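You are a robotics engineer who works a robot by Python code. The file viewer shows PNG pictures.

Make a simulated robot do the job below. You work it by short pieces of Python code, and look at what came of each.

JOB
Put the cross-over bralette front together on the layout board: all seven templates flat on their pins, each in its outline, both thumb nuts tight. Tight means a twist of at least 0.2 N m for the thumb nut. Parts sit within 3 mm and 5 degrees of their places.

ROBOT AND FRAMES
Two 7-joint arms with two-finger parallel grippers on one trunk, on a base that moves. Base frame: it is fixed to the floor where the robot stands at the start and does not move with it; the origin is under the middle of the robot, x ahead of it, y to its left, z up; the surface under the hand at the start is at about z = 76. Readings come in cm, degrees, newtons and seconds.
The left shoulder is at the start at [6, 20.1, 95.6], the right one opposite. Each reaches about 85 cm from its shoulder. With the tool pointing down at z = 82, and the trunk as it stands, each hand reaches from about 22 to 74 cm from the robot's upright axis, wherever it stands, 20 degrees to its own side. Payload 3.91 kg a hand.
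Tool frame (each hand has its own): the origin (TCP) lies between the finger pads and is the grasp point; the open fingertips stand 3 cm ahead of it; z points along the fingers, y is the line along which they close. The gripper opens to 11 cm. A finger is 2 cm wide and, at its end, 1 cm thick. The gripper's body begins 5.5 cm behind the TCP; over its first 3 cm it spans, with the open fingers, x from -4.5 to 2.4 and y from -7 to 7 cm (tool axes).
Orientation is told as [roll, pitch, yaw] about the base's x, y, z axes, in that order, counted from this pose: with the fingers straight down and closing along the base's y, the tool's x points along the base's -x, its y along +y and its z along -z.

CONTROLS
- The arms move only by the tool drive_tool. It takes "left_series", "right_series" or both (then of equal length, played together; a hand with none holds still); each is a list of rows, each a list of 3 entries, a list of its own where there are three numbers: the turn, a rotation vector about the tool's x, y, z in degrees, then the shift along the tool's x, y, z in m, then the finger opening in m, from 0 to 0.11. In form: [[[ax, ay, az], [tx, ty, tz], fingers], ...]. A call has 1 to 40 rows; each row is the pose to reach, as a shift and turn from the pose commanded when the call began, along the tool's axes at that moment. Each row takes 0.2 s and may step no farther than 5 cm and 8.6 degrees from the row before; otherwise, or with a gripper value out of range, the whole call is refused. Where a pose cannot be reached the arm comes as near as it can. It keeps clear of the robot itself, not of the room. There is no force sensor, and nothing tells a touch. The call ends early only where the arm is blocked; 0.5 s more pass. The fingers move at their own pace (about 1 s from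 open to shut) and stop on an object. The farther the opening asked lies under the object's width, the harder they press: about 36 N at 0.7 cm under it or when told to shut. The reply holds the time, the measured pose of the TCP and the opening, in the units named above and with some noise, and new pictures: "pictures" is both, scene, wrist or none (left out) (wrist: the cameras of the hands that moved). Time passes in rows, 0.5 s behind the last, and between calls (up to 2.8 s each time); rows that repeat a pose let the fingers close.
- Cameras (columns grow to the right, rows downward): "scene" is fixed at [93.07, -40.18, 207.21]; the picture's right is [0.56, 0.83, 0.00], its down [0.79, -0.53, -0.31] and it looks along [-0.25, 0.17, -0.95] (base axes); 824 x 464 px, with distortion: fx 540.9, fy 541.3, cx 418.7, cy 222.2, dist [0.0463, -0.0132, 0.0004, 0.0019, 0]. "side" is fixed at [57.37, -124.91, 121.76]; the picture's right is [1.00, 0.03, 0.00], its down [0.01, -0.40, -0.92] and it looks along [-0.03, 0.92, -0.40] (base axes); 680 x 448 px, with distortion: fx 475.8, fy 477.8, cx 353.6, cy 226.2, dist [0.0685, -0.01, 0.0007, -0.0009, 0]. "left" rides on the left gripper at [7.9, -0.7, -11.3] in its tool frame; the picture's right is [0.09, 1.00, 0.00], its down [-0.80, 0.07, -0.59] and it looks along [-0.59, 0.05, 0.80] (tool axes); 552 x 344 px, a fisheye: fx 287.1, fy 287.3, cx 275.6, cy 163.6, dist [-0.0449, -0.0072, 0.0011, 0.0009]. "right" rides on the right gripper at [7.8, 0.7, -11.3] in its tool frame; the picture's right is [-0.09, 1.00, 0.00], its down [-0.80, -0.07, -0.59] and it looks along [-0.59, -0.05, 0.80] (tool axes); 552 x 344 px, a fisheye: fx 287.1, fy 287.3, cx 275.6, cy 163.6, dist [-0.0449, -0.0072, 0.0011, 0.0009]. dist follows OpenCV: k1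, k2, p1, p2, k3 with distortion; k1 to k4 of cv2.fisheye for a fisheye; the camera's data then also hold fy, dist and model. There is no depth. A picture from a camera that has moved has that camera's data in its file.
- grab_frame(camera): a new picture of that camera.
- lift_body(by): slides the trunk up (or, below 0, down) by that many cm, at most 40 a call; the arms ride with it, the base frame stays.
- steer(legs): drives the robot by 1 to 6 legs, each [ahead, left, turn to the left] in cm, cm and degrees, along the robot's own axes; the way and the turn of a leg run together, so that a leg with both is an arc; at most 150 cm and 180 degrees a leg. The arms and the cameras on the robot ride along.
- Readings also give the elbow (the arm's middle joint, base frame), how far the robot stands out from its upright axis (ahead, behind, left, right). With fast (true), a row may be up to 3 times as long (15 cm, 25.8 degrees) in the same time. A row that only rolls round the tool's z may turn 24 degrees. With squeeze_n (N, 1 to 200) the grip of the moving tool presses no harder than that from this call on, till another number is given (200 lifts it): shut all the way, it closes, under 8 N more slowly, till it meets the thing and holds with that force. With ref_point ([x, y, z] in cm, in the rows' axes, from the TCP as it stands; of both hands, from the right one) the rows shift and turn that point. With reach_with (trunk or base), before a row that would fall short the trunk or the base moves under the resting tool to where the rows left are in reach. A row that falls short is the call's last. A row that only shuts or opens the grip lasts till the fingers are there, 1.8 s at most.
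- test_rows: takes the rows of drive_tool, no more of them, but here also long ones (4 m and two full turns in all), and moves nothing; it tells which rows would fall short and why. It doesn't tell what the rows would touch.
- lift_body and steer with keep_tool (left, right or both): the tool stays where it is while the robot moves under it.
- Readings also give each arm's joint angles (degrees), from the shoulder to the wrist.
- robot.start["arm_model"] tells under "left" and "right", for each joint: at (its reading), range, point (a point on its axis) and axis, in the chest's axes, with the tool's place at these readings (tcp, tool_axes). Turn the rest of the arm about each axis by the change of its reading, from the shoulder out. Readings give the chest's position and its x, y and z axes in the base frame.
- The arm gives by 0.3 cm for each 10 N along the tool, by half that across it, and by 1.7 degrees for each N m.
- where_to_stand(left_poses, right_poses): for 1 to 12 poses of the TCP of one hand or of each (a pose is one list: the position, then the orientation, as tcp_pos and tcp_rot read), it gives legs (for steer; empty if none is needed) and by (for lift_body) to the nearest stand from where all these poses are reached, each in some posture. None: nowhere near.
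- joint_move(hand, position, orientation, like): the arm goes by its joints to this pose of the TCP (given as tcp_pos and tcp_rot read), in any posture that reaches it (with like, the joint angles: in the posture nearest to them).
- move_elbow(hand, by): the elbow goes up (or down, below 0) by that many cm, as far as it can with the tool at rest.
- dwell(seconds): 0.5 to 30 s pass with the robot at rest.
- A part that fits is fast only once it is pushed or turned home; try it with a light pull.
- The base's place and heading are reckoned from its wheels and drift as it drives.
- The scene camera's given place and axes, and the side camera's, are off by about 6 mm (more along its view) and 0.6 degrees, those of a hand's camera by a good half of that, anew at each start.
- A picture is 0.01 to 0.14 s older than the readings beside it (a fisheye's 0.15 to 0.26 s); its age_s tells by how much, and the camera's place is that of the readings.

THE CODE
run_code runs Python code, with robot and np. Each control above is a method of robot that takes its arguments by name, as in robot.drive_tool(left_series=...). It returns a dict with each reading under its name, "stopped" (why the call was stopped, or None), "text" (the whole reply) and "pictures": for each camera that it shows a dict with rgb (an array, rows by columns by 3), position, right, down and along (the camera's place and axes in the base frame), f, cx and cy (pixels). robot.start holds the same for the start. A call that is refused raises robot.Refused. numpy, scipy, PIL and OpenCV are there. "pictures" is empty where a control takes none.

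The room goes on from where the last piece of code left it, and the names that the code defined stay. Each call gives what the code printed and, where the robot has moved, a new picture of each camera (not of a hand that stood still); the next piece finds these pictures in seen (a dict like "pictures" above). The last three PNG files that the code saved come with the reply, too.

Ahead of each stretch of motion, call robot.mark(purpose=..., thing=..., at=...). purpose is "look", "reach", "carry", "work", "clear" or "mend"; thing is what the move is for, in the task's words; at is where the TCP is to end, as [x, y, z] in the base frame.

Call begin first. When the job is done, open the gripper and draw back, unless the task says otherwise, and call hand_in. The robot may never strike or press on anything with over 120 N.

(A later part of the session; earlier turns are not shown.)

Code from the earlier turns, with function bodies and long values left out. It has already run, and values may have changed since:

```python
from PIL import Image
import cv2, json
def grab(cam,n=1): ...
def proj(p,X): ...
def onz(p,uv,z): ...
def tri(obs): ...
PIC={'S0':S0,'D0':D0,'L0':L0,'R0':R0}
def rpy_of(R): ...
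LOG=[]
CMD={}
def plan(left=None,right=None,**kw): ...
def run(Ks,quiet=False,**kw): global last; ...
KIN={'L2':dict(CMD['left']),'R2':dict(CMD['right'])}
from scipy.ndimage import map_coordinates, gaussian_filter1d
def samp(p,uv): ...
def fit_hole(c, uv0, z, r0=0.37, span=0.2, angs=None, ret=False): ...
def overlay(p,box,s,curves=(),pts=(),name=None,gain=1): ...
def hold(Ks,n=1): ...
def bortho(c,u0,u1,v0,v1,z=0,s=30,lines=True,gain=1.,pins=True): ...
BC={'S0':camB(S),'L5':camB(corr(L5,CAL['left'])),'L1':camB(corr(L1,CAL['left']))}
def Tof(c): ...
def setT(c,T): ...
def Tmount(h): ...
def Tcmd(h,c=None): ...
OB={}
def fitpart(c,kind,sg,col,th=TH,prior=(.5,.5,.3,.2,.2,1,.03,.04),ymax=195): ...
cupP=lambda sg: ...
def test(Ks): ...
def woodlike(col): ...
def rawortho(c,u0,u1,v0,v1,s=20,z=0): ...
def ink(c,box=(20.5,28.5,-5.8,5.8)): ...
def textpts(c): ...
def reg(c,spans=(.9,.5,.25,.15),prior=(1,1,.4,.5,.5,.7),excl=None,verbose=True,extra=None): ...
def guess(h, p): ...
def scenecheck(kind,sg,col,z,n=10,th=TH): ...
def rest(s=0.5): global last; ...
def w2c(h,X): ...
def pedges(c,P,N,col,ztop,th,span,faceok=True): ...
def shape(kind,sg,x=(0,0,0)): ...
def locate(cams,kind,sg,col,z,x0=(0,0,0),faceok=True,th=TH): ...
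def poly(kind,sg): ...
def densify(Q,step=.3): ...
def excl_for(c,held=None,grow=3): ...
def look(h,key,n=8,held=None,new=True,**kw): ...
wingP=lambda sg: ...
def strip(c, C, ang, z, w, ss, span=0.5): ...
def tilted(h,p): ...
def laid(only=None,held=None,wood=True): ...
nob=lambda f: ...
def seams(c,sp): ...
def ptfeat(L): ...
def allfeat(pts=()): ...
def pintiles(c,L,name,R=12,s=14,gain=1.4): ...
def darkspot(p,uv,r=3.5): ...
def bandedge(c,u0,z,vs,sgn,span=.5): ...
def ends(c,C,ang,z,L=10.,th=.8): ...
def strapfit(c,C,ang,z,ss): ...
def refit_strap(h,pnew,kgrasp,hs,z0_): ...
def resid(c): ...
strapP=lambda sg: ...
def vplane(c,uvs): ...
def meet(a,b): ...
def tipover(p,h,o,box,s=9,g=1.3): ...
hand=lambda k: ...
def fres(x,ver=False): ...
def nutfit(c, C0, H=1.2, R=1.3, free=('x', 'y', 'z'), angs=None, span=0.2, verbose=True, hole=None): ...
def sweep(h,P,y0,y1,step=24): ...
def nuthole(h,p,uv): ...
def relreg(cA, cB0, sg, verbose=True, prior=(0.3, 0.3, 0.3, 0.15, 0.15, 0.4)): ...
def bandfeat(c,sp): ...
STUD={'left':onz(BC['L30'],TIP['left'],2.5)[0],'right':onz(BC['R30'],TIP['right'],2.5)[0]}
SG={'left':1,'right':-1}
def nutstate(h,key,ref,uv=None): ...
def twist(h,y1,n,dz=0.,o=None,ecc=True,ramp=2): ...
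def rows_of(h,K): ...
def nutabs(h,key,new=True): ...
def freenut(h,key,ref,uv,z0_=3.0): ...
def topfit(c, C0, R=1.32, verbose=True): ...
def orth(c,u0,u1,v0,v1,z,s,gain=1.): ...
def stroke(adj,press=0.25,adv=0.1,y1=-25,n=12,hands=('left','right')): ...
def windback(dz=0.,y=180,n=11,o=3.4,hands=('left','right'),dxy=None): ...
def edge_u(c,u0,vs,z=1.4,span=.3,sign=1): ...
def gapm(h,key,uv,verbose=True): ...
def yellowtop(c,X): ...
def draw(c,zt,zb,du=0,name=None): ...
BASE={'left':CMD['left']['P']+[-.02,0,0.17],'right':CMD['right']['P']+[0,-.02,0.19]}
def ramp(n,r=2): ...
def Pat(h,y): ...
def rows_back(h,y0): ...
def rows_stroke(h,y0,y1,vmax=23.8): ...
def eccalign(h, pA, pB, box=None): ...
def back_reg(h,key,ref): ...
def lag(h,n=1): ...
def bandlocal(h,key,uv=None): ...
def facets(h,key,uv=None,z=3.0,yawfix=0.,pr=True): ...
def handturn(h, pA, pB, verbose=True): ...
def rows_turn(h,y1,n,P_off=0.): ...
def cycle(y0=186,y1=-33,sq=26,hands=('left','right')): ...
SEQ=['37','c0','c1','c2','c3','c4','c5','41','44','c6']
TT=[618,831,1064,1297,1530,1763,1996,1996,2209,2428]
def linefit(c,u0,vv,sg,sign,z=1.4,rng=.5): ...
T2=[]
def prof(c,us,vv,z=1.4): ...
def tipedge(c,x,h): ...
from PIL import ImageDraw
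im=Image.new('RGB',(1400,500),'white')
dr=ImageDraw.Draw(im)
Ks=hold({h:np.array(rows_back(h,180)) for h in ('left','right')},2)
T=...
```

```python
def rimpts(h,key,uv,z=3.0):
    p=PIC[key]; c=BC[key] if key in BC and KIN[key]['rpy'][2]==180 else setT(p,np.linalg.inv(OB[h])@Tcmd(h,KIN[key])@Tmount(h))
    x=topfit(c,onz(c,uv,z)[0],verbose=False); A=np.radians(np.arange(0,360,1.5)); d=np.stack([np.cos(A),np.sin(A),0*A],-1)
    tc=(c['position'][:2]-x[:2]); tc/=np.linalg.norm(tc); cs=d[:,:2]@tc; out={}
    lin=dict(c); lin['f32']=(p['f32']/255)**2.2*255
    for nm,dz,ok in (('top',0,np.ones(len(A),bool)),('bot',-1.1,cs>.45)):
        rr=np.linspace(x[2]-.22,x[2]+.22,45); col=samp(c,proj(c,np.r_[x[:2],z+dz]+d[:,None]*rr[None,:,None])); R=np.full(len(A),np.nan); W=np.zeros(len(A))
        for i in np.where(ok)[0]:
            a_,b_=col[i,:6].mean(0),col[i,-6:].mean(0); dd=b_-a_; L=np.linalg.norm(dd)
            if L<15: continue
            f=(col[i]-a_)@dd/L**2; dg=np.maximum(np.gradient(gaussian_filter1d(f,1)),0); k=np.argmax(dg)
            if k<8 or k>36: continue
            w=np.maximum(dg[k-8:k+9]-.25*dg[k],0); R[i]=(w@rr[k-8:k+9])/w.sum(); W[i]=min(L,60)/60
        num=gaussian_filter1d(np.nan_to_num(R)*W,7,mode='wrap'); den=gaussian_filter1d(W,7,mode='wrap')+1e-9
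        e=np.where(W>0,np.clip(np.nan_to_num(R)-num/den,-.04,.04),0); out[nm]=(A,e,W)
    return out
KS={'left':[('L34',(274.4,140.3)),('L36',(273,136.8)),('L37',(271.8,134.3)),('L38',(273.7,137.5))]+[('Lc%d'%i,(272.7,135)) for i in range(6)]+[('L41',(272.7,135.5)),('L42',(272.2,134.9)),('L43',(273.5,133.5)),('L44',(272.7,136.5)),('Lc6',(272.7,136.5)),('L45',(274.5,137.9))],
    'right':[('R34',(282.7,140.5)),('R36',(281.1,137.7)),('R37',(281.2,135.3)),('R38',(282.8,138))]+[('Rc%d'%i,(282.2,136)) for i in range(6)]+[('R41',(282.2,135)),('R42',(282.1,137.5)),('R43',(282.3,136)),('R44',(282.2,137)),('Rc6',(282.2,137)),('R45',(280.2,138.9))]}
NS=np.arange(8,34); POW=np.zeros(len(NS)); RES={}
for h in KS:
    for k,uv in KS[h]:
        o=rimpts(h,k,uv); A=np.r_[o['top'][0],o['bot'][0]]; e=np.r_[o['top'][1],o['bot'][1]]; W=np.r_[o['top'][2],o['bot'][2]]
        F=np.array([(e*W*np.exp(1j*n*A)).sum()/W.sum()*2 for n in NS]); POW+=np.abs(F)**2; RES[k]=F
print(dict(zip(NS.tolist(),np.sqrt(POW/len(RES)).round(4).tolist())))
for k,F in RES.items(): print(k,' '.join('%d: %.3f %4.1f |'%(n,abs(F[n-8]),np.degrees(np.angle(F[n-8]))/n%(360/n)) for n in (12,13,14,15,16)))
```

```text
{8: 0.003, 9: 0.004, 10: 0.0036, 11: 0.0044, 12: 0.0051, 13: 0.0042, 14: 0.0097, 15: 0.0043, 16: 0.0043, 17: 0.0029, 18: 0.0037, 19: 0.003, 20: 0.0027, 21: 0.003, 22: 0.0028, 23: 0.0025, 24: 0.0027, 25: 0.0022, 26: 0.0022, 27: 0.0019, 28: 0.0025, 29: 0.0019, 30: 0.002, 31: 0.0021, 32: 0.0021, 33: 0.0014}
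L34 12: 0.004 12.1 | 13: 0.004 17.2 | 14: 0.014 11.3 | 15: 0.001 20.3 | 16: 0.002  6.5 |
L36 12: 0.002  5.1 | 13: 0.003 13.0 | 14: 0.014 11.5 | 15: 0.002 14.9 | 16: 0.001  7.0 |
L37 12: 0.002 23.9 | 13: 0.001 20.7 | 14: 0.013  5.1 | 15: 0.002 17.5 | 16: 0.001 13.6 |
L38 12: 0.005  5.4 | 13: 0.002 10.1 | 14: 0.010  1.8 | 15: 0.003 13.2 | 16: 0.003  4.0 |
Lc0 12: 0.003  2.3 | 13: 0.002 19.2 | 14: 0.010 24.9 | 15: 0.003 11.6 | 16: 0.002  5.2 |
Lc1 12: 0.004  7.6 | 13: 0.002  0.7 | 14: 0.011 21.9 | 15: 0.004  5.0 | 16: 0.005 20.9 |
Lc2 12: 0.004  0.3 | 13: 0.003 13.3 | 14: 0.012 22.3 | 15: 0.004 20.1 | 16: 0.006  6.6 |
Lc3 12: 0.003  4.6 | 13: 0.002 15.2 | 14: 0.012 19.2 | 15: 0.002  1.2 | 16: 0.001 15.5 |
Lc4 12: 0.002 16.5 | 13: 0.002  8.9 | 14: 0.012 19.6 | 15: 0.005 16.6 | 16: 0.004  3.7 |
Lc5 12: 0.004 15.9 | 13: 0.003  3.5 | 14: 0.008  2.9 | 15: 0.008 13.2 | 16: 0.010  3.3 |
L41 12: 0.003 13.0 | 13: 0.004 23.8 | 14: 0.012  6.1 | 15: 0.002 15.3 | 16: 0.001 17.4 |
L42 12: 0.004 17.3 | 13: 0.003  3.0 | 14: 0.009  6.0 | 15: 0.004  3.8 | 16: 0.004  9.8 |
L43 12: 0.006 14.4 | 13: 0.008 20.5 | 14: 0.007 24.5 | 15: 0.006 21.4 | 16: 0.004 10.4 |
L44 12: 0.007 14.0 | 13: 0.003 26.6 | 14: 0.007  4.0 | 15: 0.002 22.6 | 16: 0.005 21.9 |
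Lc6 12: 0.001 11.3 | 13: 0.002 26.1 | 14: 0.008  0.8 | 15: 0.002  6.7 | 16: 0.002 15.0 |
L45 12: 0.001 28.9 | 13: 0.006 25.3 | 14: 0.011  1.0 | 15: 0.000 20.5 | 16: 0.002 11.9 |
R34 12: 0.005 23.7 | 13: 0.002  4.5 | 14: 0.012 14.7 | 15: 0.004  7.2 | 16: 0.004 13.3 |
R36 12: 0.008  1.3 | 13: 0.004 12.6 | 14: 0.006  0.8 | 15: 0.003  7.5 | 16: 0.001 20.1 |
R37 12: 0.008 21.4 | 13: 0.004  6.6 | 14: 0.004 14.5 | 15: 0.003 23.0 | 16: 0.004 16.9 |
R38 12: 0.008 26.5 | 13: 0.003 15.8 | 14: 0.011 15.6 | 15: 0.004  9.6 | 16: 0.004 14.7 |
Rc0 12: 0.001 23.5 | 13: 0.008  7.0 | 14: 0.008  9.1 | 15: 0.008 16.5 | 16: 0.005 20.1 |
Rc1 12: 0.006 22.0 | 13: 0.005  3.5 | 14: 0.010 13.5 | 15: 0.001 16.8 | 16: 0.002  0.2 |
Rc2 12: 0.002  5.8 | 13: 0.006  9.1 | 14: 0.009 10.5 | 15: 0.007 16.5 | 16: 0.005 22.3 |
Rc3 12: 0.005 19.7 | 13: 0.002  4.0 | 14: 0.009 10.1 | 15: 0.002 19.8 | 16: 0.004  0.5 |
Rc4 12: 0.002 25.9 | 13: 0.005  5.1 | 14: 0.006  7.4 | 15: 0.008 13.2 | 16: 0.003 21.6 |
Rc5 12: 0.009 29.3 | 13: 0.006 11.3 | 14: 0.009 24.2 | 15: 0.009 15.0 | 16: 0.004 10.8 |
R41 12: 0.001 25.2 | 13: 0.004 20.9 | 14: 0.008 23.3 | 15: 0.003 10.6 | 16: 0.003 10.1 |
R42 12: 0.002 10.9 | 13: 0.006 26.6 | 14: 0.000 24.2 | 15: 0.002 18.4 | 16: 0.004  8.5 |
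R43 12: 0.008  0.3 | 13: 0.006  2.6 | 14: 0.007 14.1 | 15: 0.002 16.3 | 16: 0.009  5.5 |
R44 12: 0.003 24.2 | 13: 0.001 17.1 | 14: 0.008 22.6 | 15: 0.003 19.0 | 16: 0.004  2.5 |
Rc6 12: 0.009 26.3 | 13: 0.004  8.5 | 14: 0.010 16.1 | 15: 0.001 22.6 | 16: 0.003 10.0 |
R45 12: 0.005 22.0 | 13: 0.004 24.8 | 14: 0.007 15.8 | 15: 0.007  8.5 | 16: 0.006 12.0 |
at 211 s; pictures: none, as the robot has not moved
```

```python
BASE['left']=BASE['left']+[-.01,-.03,.12]; BASE['right']=BASE['right']+[-.02,.06,.12]
UV={'left':(273.6,136.5),'right':(282.2,137.5)}
def phase(h,k):
    KIN[k]['rpy']=KIN[k]['rpy'].copy(); o=rimpts(h,k,UV[h]); A=np.r_[o['top'][0],o['bot'][0]]; e=np.r_[o['top'][1],o['bot'][1]]; W=np.r_[o['top'][2],o['bot'][2]]
    F=(e*W*np.exp(14j*A)).sum()/W.sum()*2; return round(float(np.degrees(np.angle(F))/14%25.714),1),round(float(abs(F)),3)
def snap(tag):
    for h in ('left','right'):
        k=h[0].upper()+tag; PIC[k]=grab(h,20); KIN[k]=dict(CMD[h]); print(k,'lag',lag(h),'phase',phase(h,k),'age',PIC[k].get('age_s'))
H2=('left','right')
robot.mark(purpose='work',thing='try the two thumb nuts for tightness',at=[float(x) for x in Pat('left',180)])
Ks={h:np.array([np.r_[Pat(h,180),0,0,180,3.3],np.r_[Pat(h,180),0,0,180,0]]) for h in H2}
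run(Ks,squeeze_n=26); snap('46')
Ks={h:np.array([np.r_[Pat(h,180),0,0,180-a,0] for a in (3,7,11,13)]) for h in H2}
run(Ks,squeeze_n=26); snap('47')
def handturn2(h,a,b):
    g=setT(PIC[b],Tof(BC[a])@np.linalg.inv(Tcmd(h,KIN[a])@Tmount(h))@Tcmd(h,KIN[b])@Tmount(h)); BC[b]=relreg(BC[a],g,SG[h],verbose=False,prior=(.3,.3,.3,.2,.2,1.5))
    Tt=Tof(BC[b])@np.linalg.inv(Tmount(h)); print(b,'tool',Tt[:3,3].round(3),rpy_of(Tt[:3,:3]).round(2),'cmd yaw',KIN[b]['rpy'][2],'yaw-cmd',round((rpy_of(Tt[:3,:3])[2]-KIN[b]['rpy'][2]+180)%360-180,2))
T=[]
for h in H2:
    s=h[0].upper(); handturn2(h,s+'45',s+'46'); handturn2(h,s+'45',s+'47')
    T.append(np.hstack([orth(BC[s+k],STUD[h][0]-1.8,STUD[h][0]+2.2,17*SG[h]-2,17*SG[h]+2,2.98,120,1.7)[:479,:479] for k in ('45','46','47')]))
Image.fromarray(np.vstack(T)).save('m.png')
```

```text
rows 2 stopped None t 212.5 chest [25.74, 13.2, 113.61]
left cmd [79.93 57.07 82.9 ] [  0.   0. 180.] | cam [79.92 56.52 82.83] [   0.13   -0.59 -179.83] | read [79.92, 56.44, 82.82] [0.2, -0.5, -179.7] open 2.51 
   q [6.1, 68.5, -46.1, 65.7, 32.0, 49.2, 136.7] elbow [63.06, 40.19, 124.2]
right cmd [78.29 23.14 82.91] [  0.   0. 180.] | cam [78.38 22.34 82.79] [ -0.21  -0.33 179.97] | read [78.51, 22.48, 82.89] [-0.1, -0.2, 180.1] open 2.52 
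   q [-11.2, 87.3, 34.1, 59.2, -63.7, 63.3, -120.0] elbow [64.37, -1.53, 117.51]
L46 lag (0.24, np.float64(-0.07), 2.51) phase (25.5, 0.008) age 0.203
R46 lag (0.04, np.float64(-0.07), 2.52) phase (15.9, 0.006) age 0.235
rows 4 stopped None t 213.6 chest [25.72, 12.99, 113.77]
left cmd [79.93 57.07 82.9 ] [  0.   0. 167.] | cam [79.98 56.44 82.82] [  0.55  -0.29 167.92] | read [79.91, 56.42, 82.84] [0.4, -0.3, 168.0] open 2.55 
   q [7.4, 67.7, -43.3, 65.7, 29.3, 48.2, 125.7] elbow [62.61, 41.34, 124.47]
right cmd [78.29 23.14 82.91] [  0.   0. 167.] | cam [78.32 22.38 82.73] [  0.26  -0.47 167.58] | read [78.49, 22.47, 82.89] [0.3, -0.3, 167.4] open 2.6 
   q [-11.4, 87.8, 34.0, 58.6, -63.6, 63.6, -107.7] elbow [64.35, -1.72, 117.44]
L47 lag (0.96, np.float64(-0.07), 2.55) phase (1.3, 0.008) age 0.221
R47 lag (0.49, np.float64(-0.1), 2.6) phase (13.9, 0.012) age 0.22
L46 tool [ 1.214 16.946  5.007] [  -0.04   -0.48 -177.34] cmd yaw 180.0 yaw-cmd 2.66
L47 tool [ 1.239 16.904  5.024] [ -0.06  -0.43 172.71] cmd yaw 167.0 yaw-cmd 5.71
R46 tool [  1.393 -17.02    5.021] [  -0.48   -0.48 -177.65] cmd yaw 180.0 yaw-cmd 2.35
R47 tool [  1.334 -17.003   4.968] [ -0.12  -0.71 172.31] cmd yaw 167.0 yaw-cmd 5.31
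at 214 s; pictures: scene, right, left, side, m.png
```

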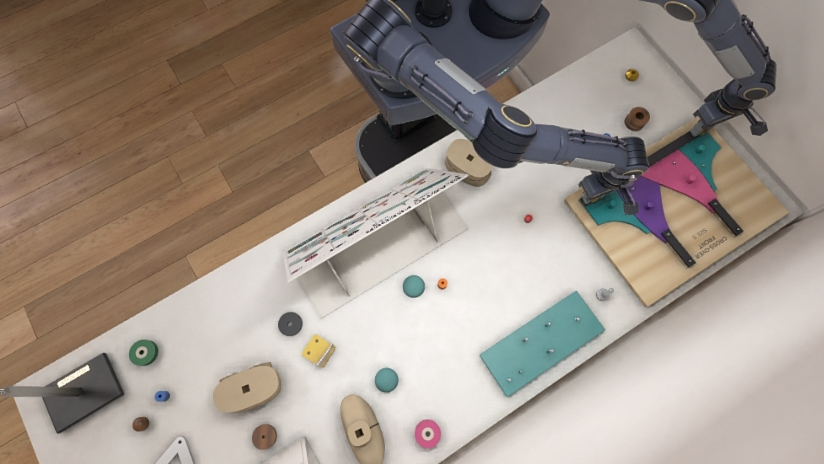

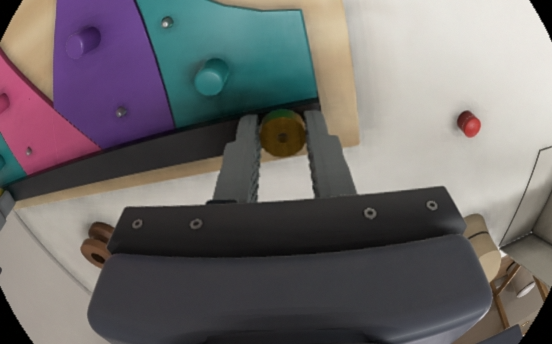

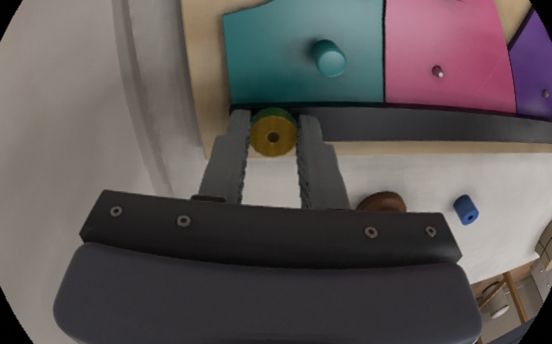

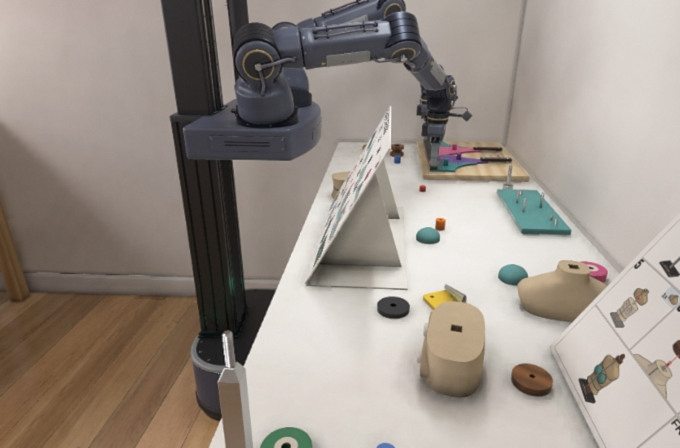

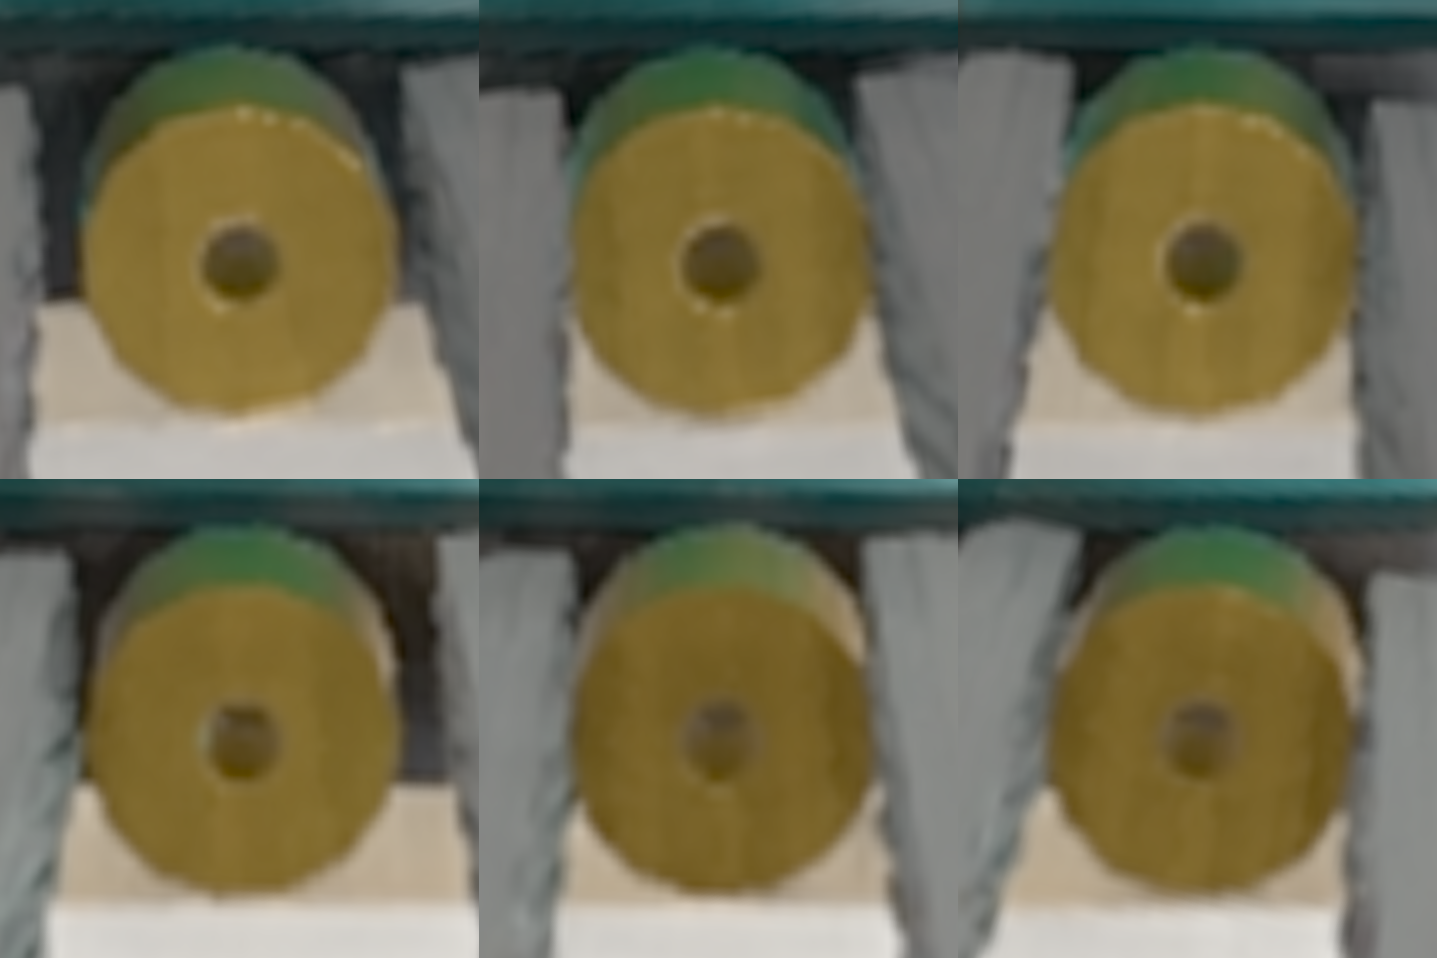

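```python
rest(0.5); snap('48')
for h in H2:
    s=h[0].upper(); handturn2(h,s+'45',s+'48'); print(h,last[h+'_joint angles'],last[h+'_tcp_rot'])
```

```text
L48 lag (0.76, np.float64(0.02), 2.55) phase (3.4, 0.01) age 0.199
R48 lag (0.21, np.float64(-0.09), 2.6) phase (15.3, 0.01) age 0.231
L48 tool [ 1.196 16.909  5.019] [ -0.    -0.36 170.2 ] cmd yaw 167.0 yaw-cmd 3.2
left [7.4, 67.7, -43.3, 65.7, 29.3, 48.2, 125.5] [0.4, -0.1, 167.8]
R48 tool [  1.358 -17.006   4.961] [  0.04  -0.81 169.81] cmd yaw 167.0 yaw-cmd 2.81
right [-11.4, 87.8, 34.0, 58.5, -63.6, 63.6, -107.5] [0.1, -0.4, 167.2]
at 214 s; pictures: scene, side
```

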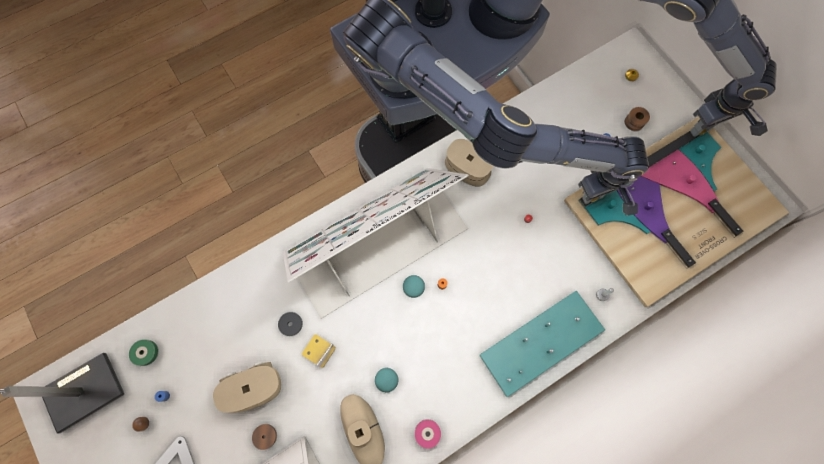

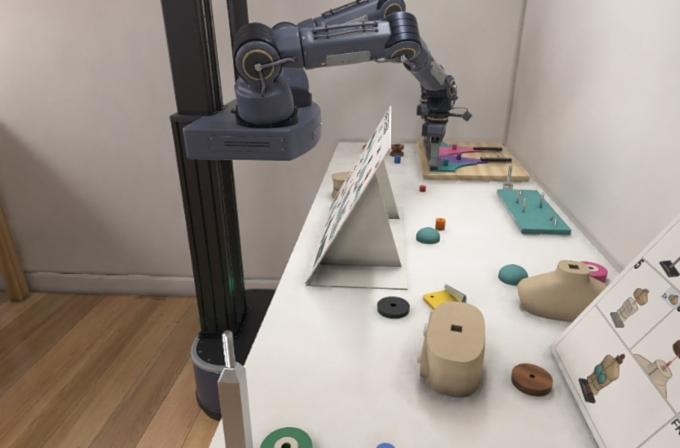

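```python
robot.mark(purpose='clear',thing='the two thumb nuts',at=[float(x) for x in CMD['left']['P']])
Ks={h:np.array([np.r_[CMD[h]['P'],CMD[h]['rpy'],3.4]]) for h in H2}
run(Ks,squeeze_n=26); snap('49'); T=[]
for h in H2:
    s=h[0].upper(); handturn2(h,s+'48',s+'49'); freenut(h,s+'49',s+'45',UV[h],2.98)
    T.append(np.hstack([orth(BC[s+k],STUD[h][0]-1.8,STUD[h][0]+2.2,17*SG[h]-2,17*SG[h]+2,2.98,120,1.7)[:479,:479] for k in ('45','48','49')]))
Image.fromarray(np.vstack(T)).save('m.png')
```

```text
rows 1 stopped None t 215.0 chest [25.7, 13.02, 113.76]
left cmd [79.93 57.07 82.9 ] [  0.   0. 167.] | cam [79.98 56.62 83.  ] [  0.51  -0.4  167.3 ] | read [79.93, 56.57, 82.94] [0.4, -0.2, 167.3] open 3.35 
   q [7.5, 67.6, -43.2, 65.7, 29.1, 48.3, 125.0] elbow [62.58, 41.04, 124.64]
right cmd [78.29 23.14 82.91] [  0.   0. 167.] | cam [78.32 22.3  82.81] [  0.32  -0.61 166.78] | read [78.41, 22.68, 82.7] [0.3, -0.4, 166.7] open 3.38 
   q [-11.6, 87.8, 33.9, 58.4, -63.4, 63.7, -107.0] elbow [64.22, -1.35, 117.15]
L49 lag (0.3, np.float64(0.07), 3.35) phase (2.0, 0.011) age 0.217
R49 lag (-0.26, np.float64(-0.15), 3.38) phase (16.1, 0.008) age 0.216
L49 tool [ 1.165 17.02   5.099] [ -0.01  -0.44 169.61] cmd yaw 167.0 yaw-cmd 2.61
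relreg n 121 d [-0.072 -0.04   0.062  0.001 -0.065 -0.41 ] rms 0.02
left tool [ 1.164 17.024  5.096] [  0.04  -0.42 169.63] hole px [274.87 134.89] r 0.31 nut top [ 1.19  16.957  2.961] in tool [0.054 0.059 2.134]
R49 tool [  1.306 -16.901   4.974] [  0.06  -0.83 169.26] cmd yaw 167.0 yaw-cmd 2.26
relreg n 163 d [-0.042  0.151 -0.124 -0.142  0.192 -0.488] rms 0.02
right tool [  1.276 -16.9     4.945] [ -0.11  -0.78 169.15] hole px [284.17 136.52] r 0.305 nut top [  1.292 -17.028   2.96 ] in tool [0.067 0.126 1.985]
at 215 s; pictures: scene, right, left, side, m.png
```

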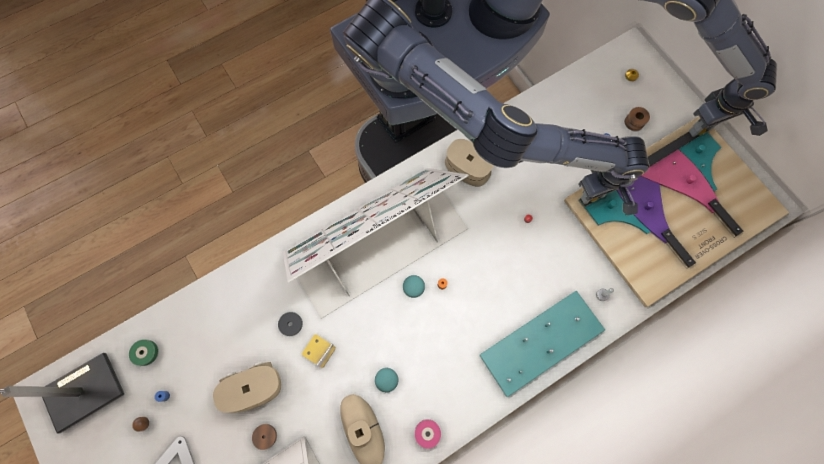

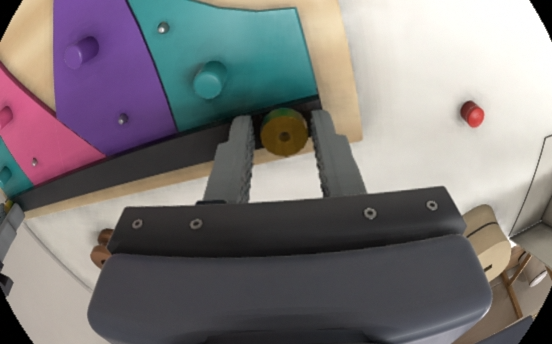

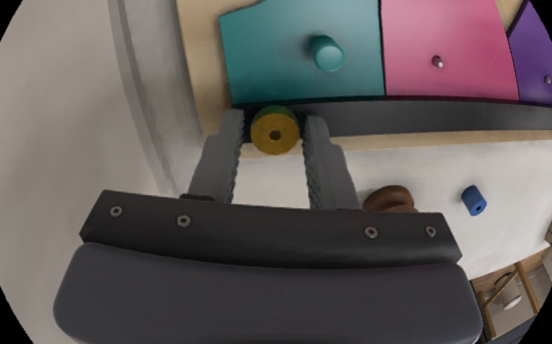

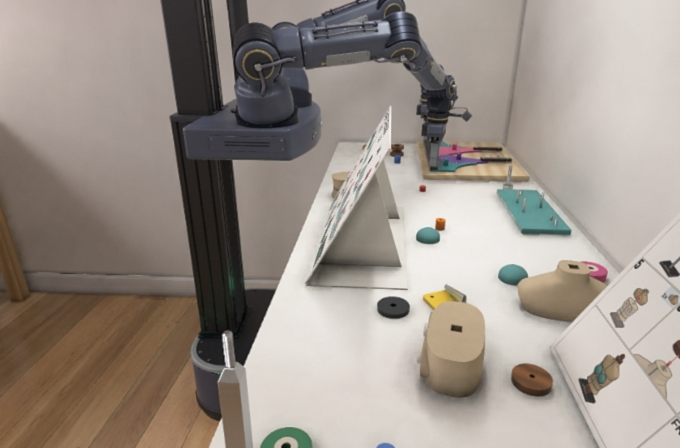

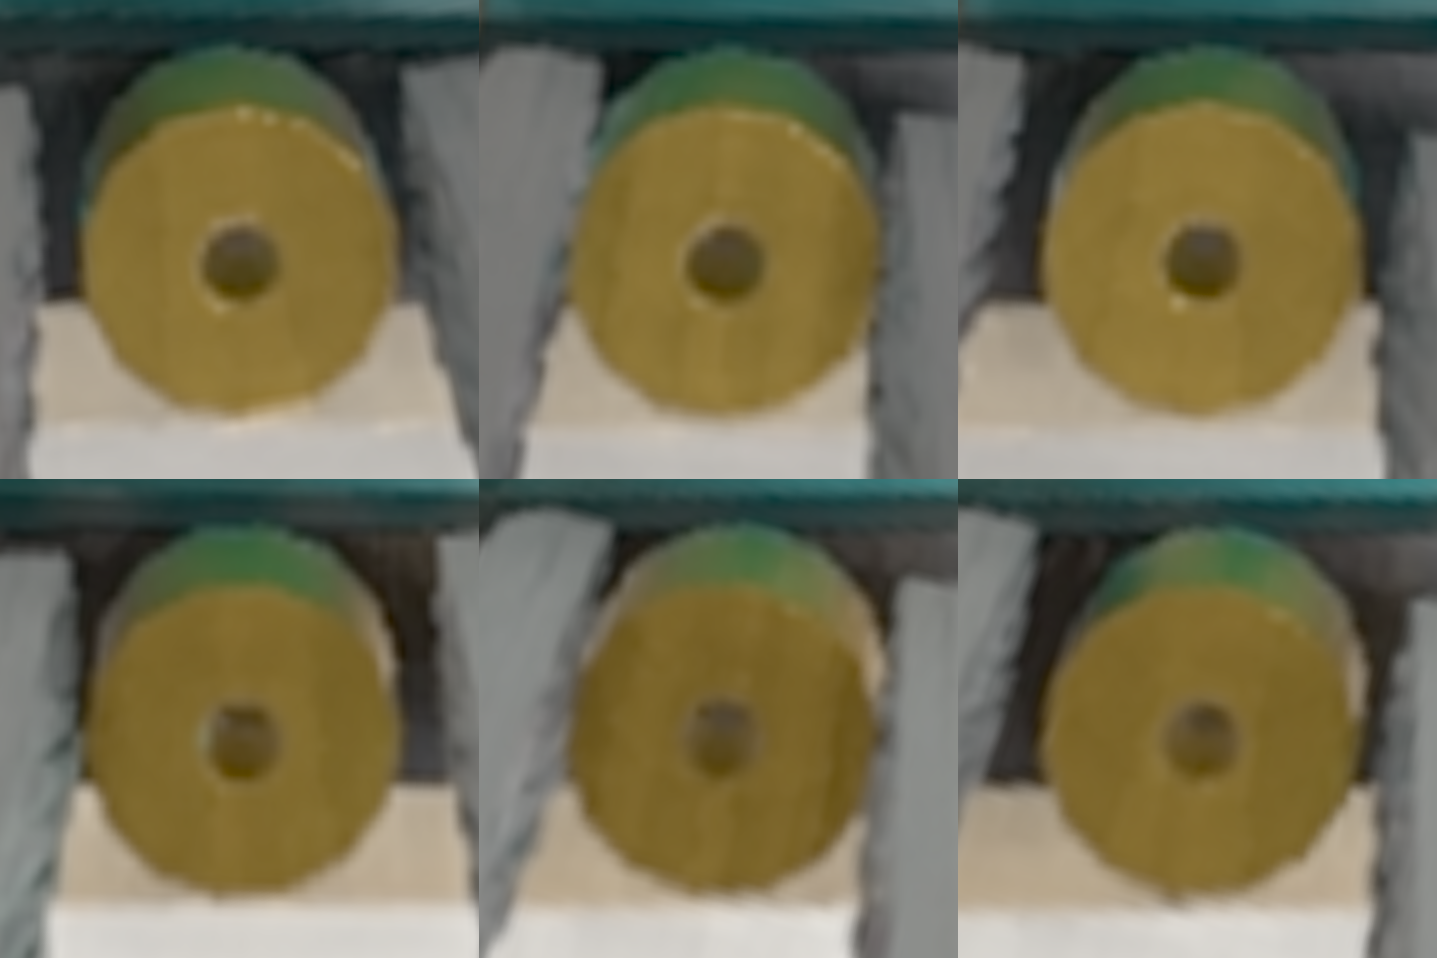

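```python
def gam(a,g=1.8): return (255*(a/255.)**(1/g)).astype(np.uint8)
pr=grab('right',40)
Image.fromarray(np.hstack([gam(overlay(PIC[k],(14,218,50,254),14))for k in ('L37','L41')]+[gam(overlay(pr,(0,185,36,221),14))])).save('n.png')
print(tri([(grab('side'),(391,107)),(grab('scene'),(465,178))]))
sc=setT(grab('scene',10),Tof(BC['S0'])); Image.fromarray(bortho(sc,-6,32,-25,25,.6,22,lines=False)).save('m.png')
```

```text
(array([ 62.43,  -7.62, 101.81]), [0.02, 0.02])
at 215 s; pictures: n.png, m.png
```

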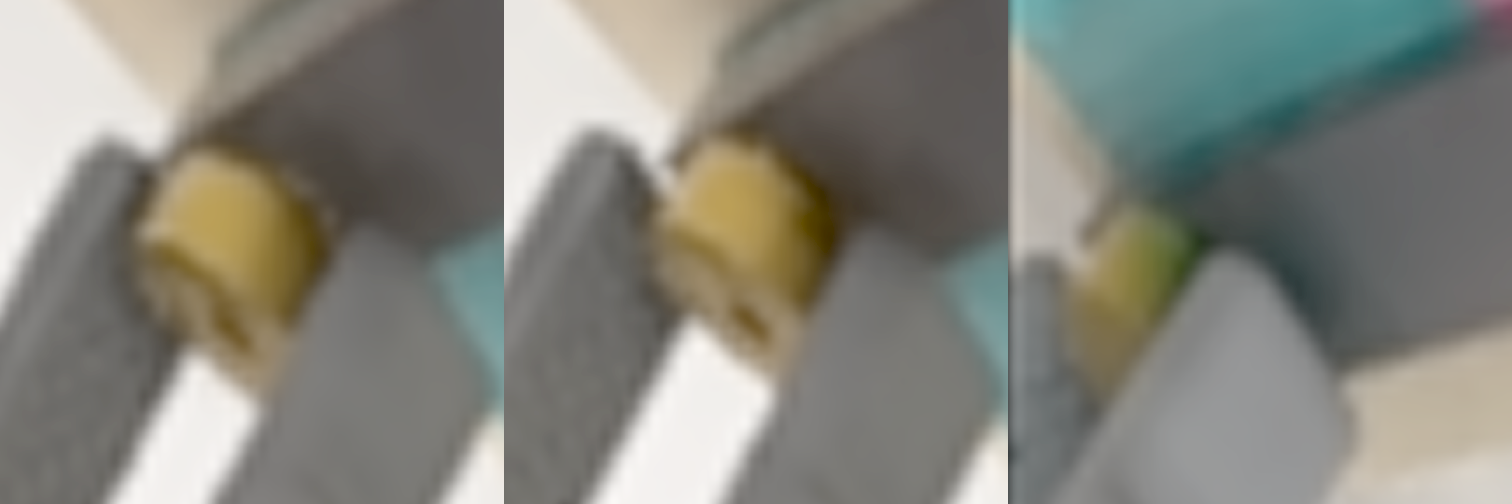

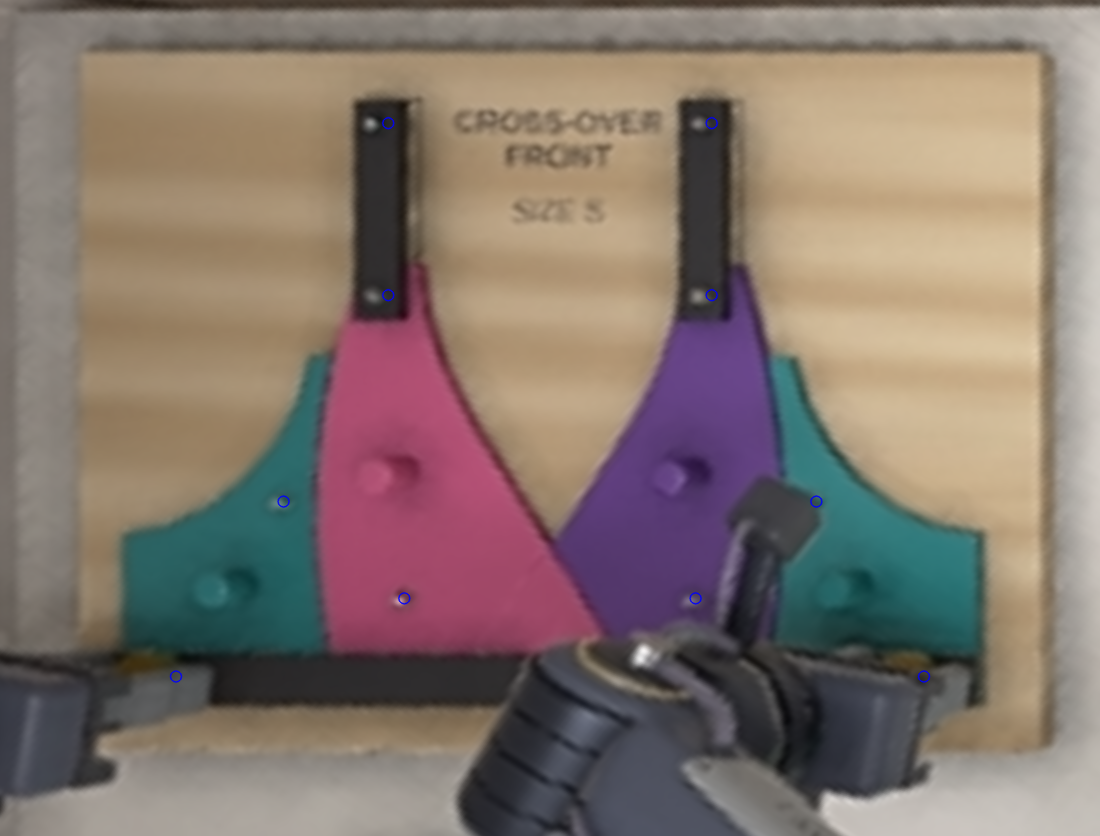

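```python
PL=CMD['left']['P'].copy(); PR=CMD['right']['P'].copy()
Ks=plan(left=[(PL+[0,0,2.8],167,3.5),(PL+[-2.5,-1.2,8],167,5),((68,52,96),167,6)],right=[(PR+[0,0,2.8],167,3.5),(PR+[-2.5,0,8],167,5),((66,23,96),167,6)],vmax=3.6)
print(Ks['left'].round(1))
if test(Ks):
    robot.mark(purpose='clear',thing='the two thumb nuts and the layout board',at=[68.,52.,96.])
    run(Ks)
    rest(0.5)
    S=grab('scene',30); sc=setT(S,Tof(BC['S0'])); Image.fromarray(bortho(sc,-6,32,-25,25,.6,24,lines=False,pins=False)).save('m.png')
    sd=grab('side',40); overlay(sd,(410,135,540,185),11,gain=1.3,name='n.png')
```

```text
[[ 79.9  57.1  83.2   0.    0.  167.    3.4]
 [ 79.9  57.1  84.9   0.    0.  167.    3.5]
 [ 79.4  56.8  87.9   0.    0.  167.    4. ]
 [ 77.6  56.   90.7   0.    0.  167.    4.9]
 [ 75.3  54.9  92.9   0.    0.  167.    5.4]
 [ 72.5  53.8  94.6   0.    0.  167.    5.8]
 [ 69.8  52.7  95.6   0.    0.  167.    6. ]
 [ 68.3  52.1  96.    0.    0.  167.    6. ]
 [ 68.   52.   96.    0.    0.  167.    6. ]]
test: every row is in reach
rows 9 stopped None t 217.7 chest [25.65, 13.15, 113.45]
left cmd [68. 52. 96.] [  0.   0. 167.] | cam [68.09 51.37 96.19] [  0.39  -0.7  167.15] | read [68.13, 51.35, 96.2] [0.4, -0.5, 167.2] open 5.99 
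   q [-14.3, 40.2, -54.4, 101.9, 20.8, 43.5, 123.9] elbow [52.36, 36.54, 139.44]
right cmd [66. 23. 96.] [  0.   0. 167.] | cam [66.18 22.18 95.84] [  0.1   -0.39 166.97] | read [66.26, 22.35, 95.81] [0.1, -0.4, 166.9] open 5.97 
   q [-13.9, 64.7, 39.3, 90.3, -58.2, 65.1, -88.0] elbow [60.85, -5.35, 129.57]
at 218 s; pictures: scene, right, left, side, m.png, n.png
```

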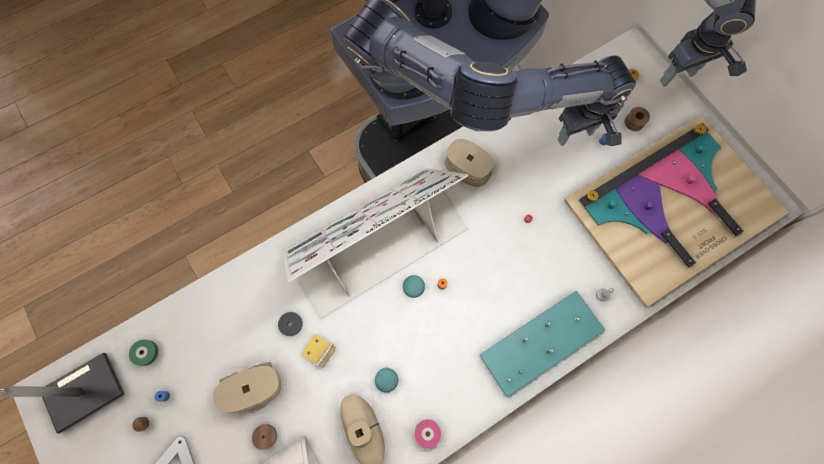

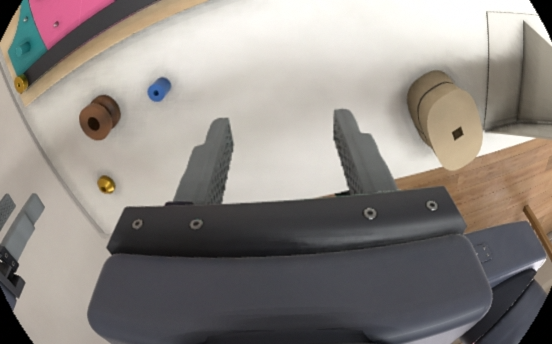

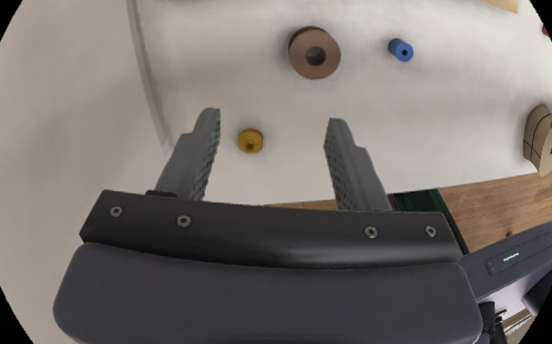

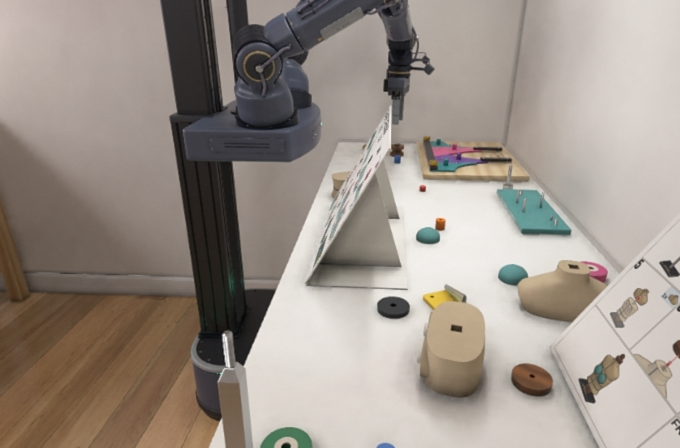

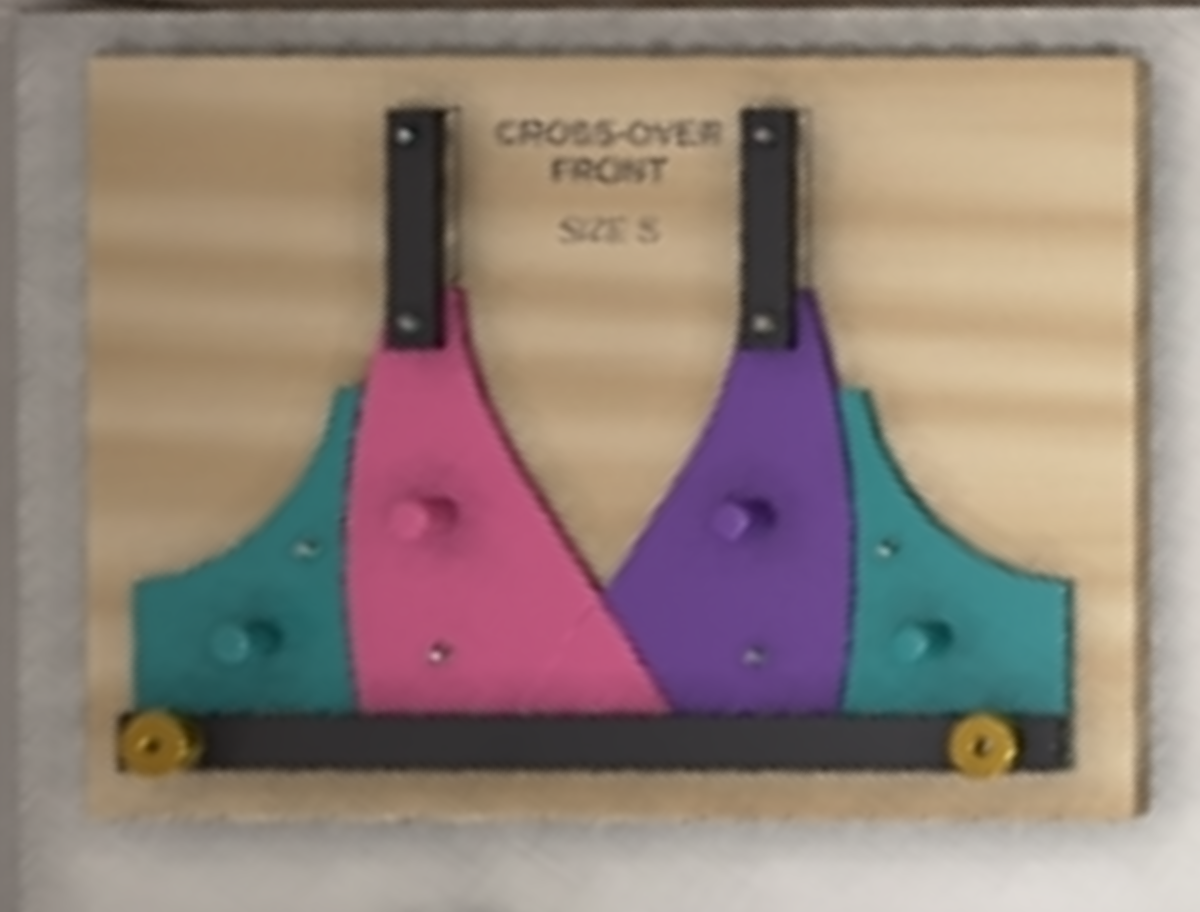

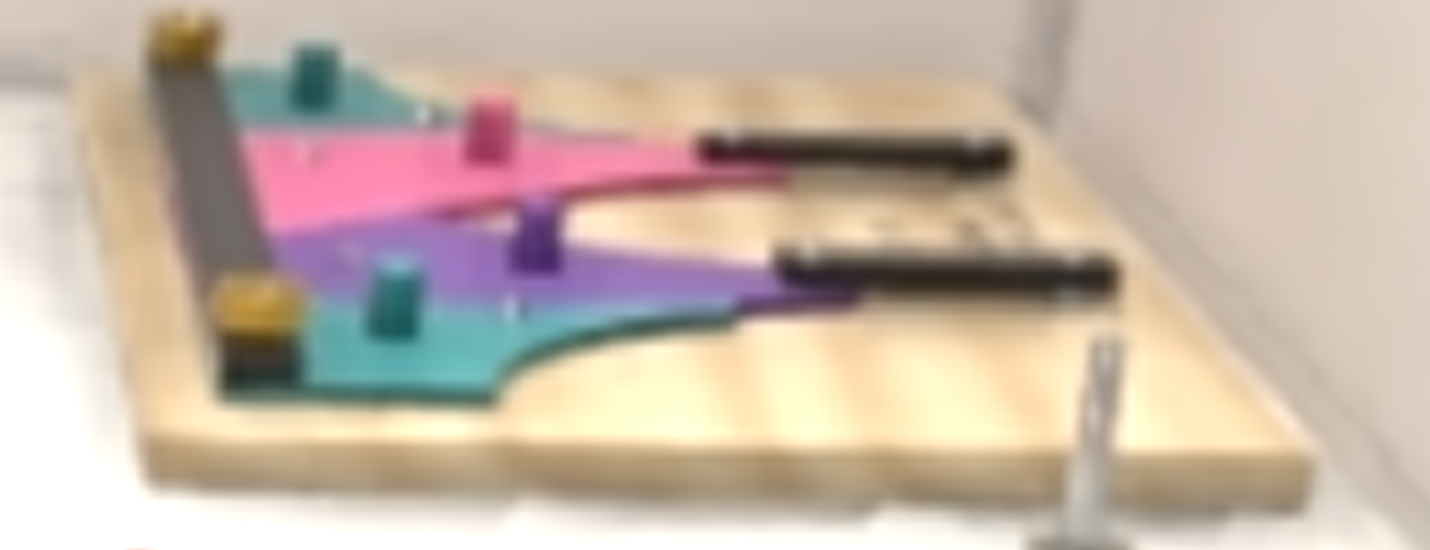

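```python
A=PIC['S0']['f32']; B=S['f32']; B=B*(np.median(A)/np.median(B))
d=np.clip(np.abs(cv2.GaussianBlur(A-B,(0,0),.8)).max(-1)*3,0,255).astype(np.uint8)
Image.fromarray(np.vstack([np.hstack([PIC['S0']['rgb'],S['rgb']]),np.hstack([np.dstack([d]*3),cv2.addWeighted(PIC['S0']['rgb'],.5,S['rgb'],.5,0)])])).save('m.png')
print([r['stopped'] for r in LOG if r.get('stopped')])
overlay(grab('right',20),(0,0,130,120),8,gain=1.2,name='n.png')
```

```text
[]
at 218 s; pictures: m.png, n.png
```

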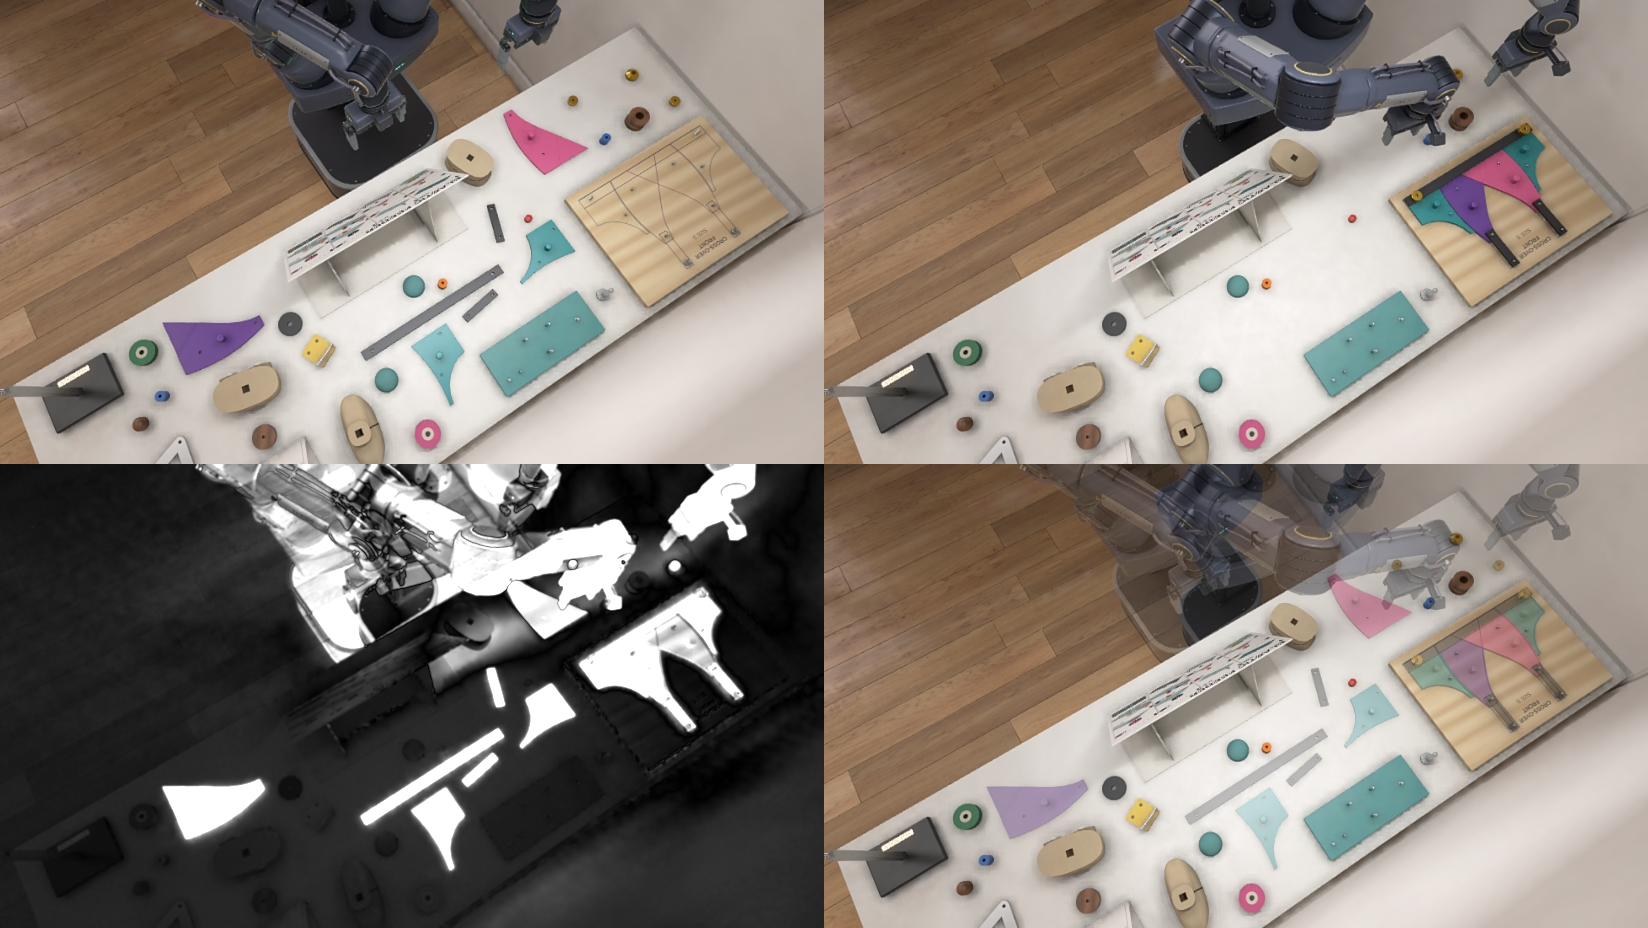

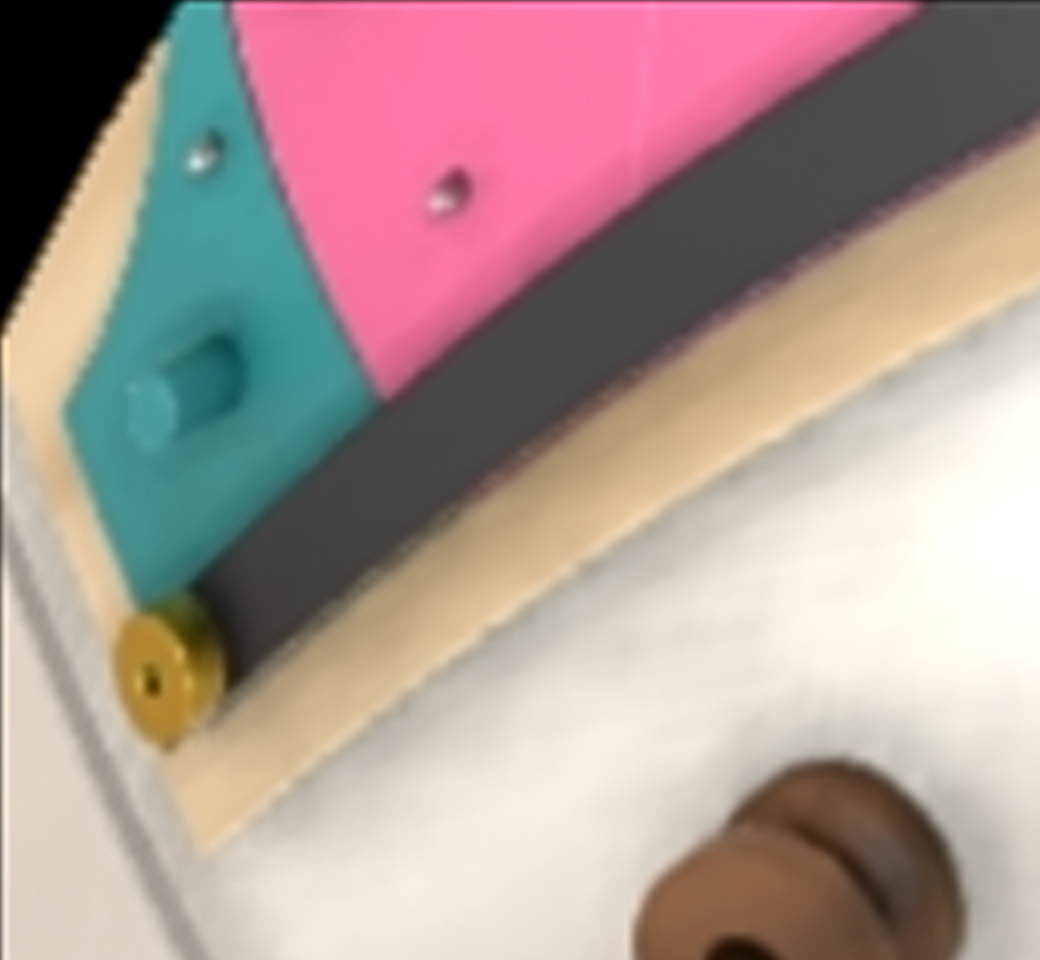

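Request:
hand_in()

```text
Handed in.
```

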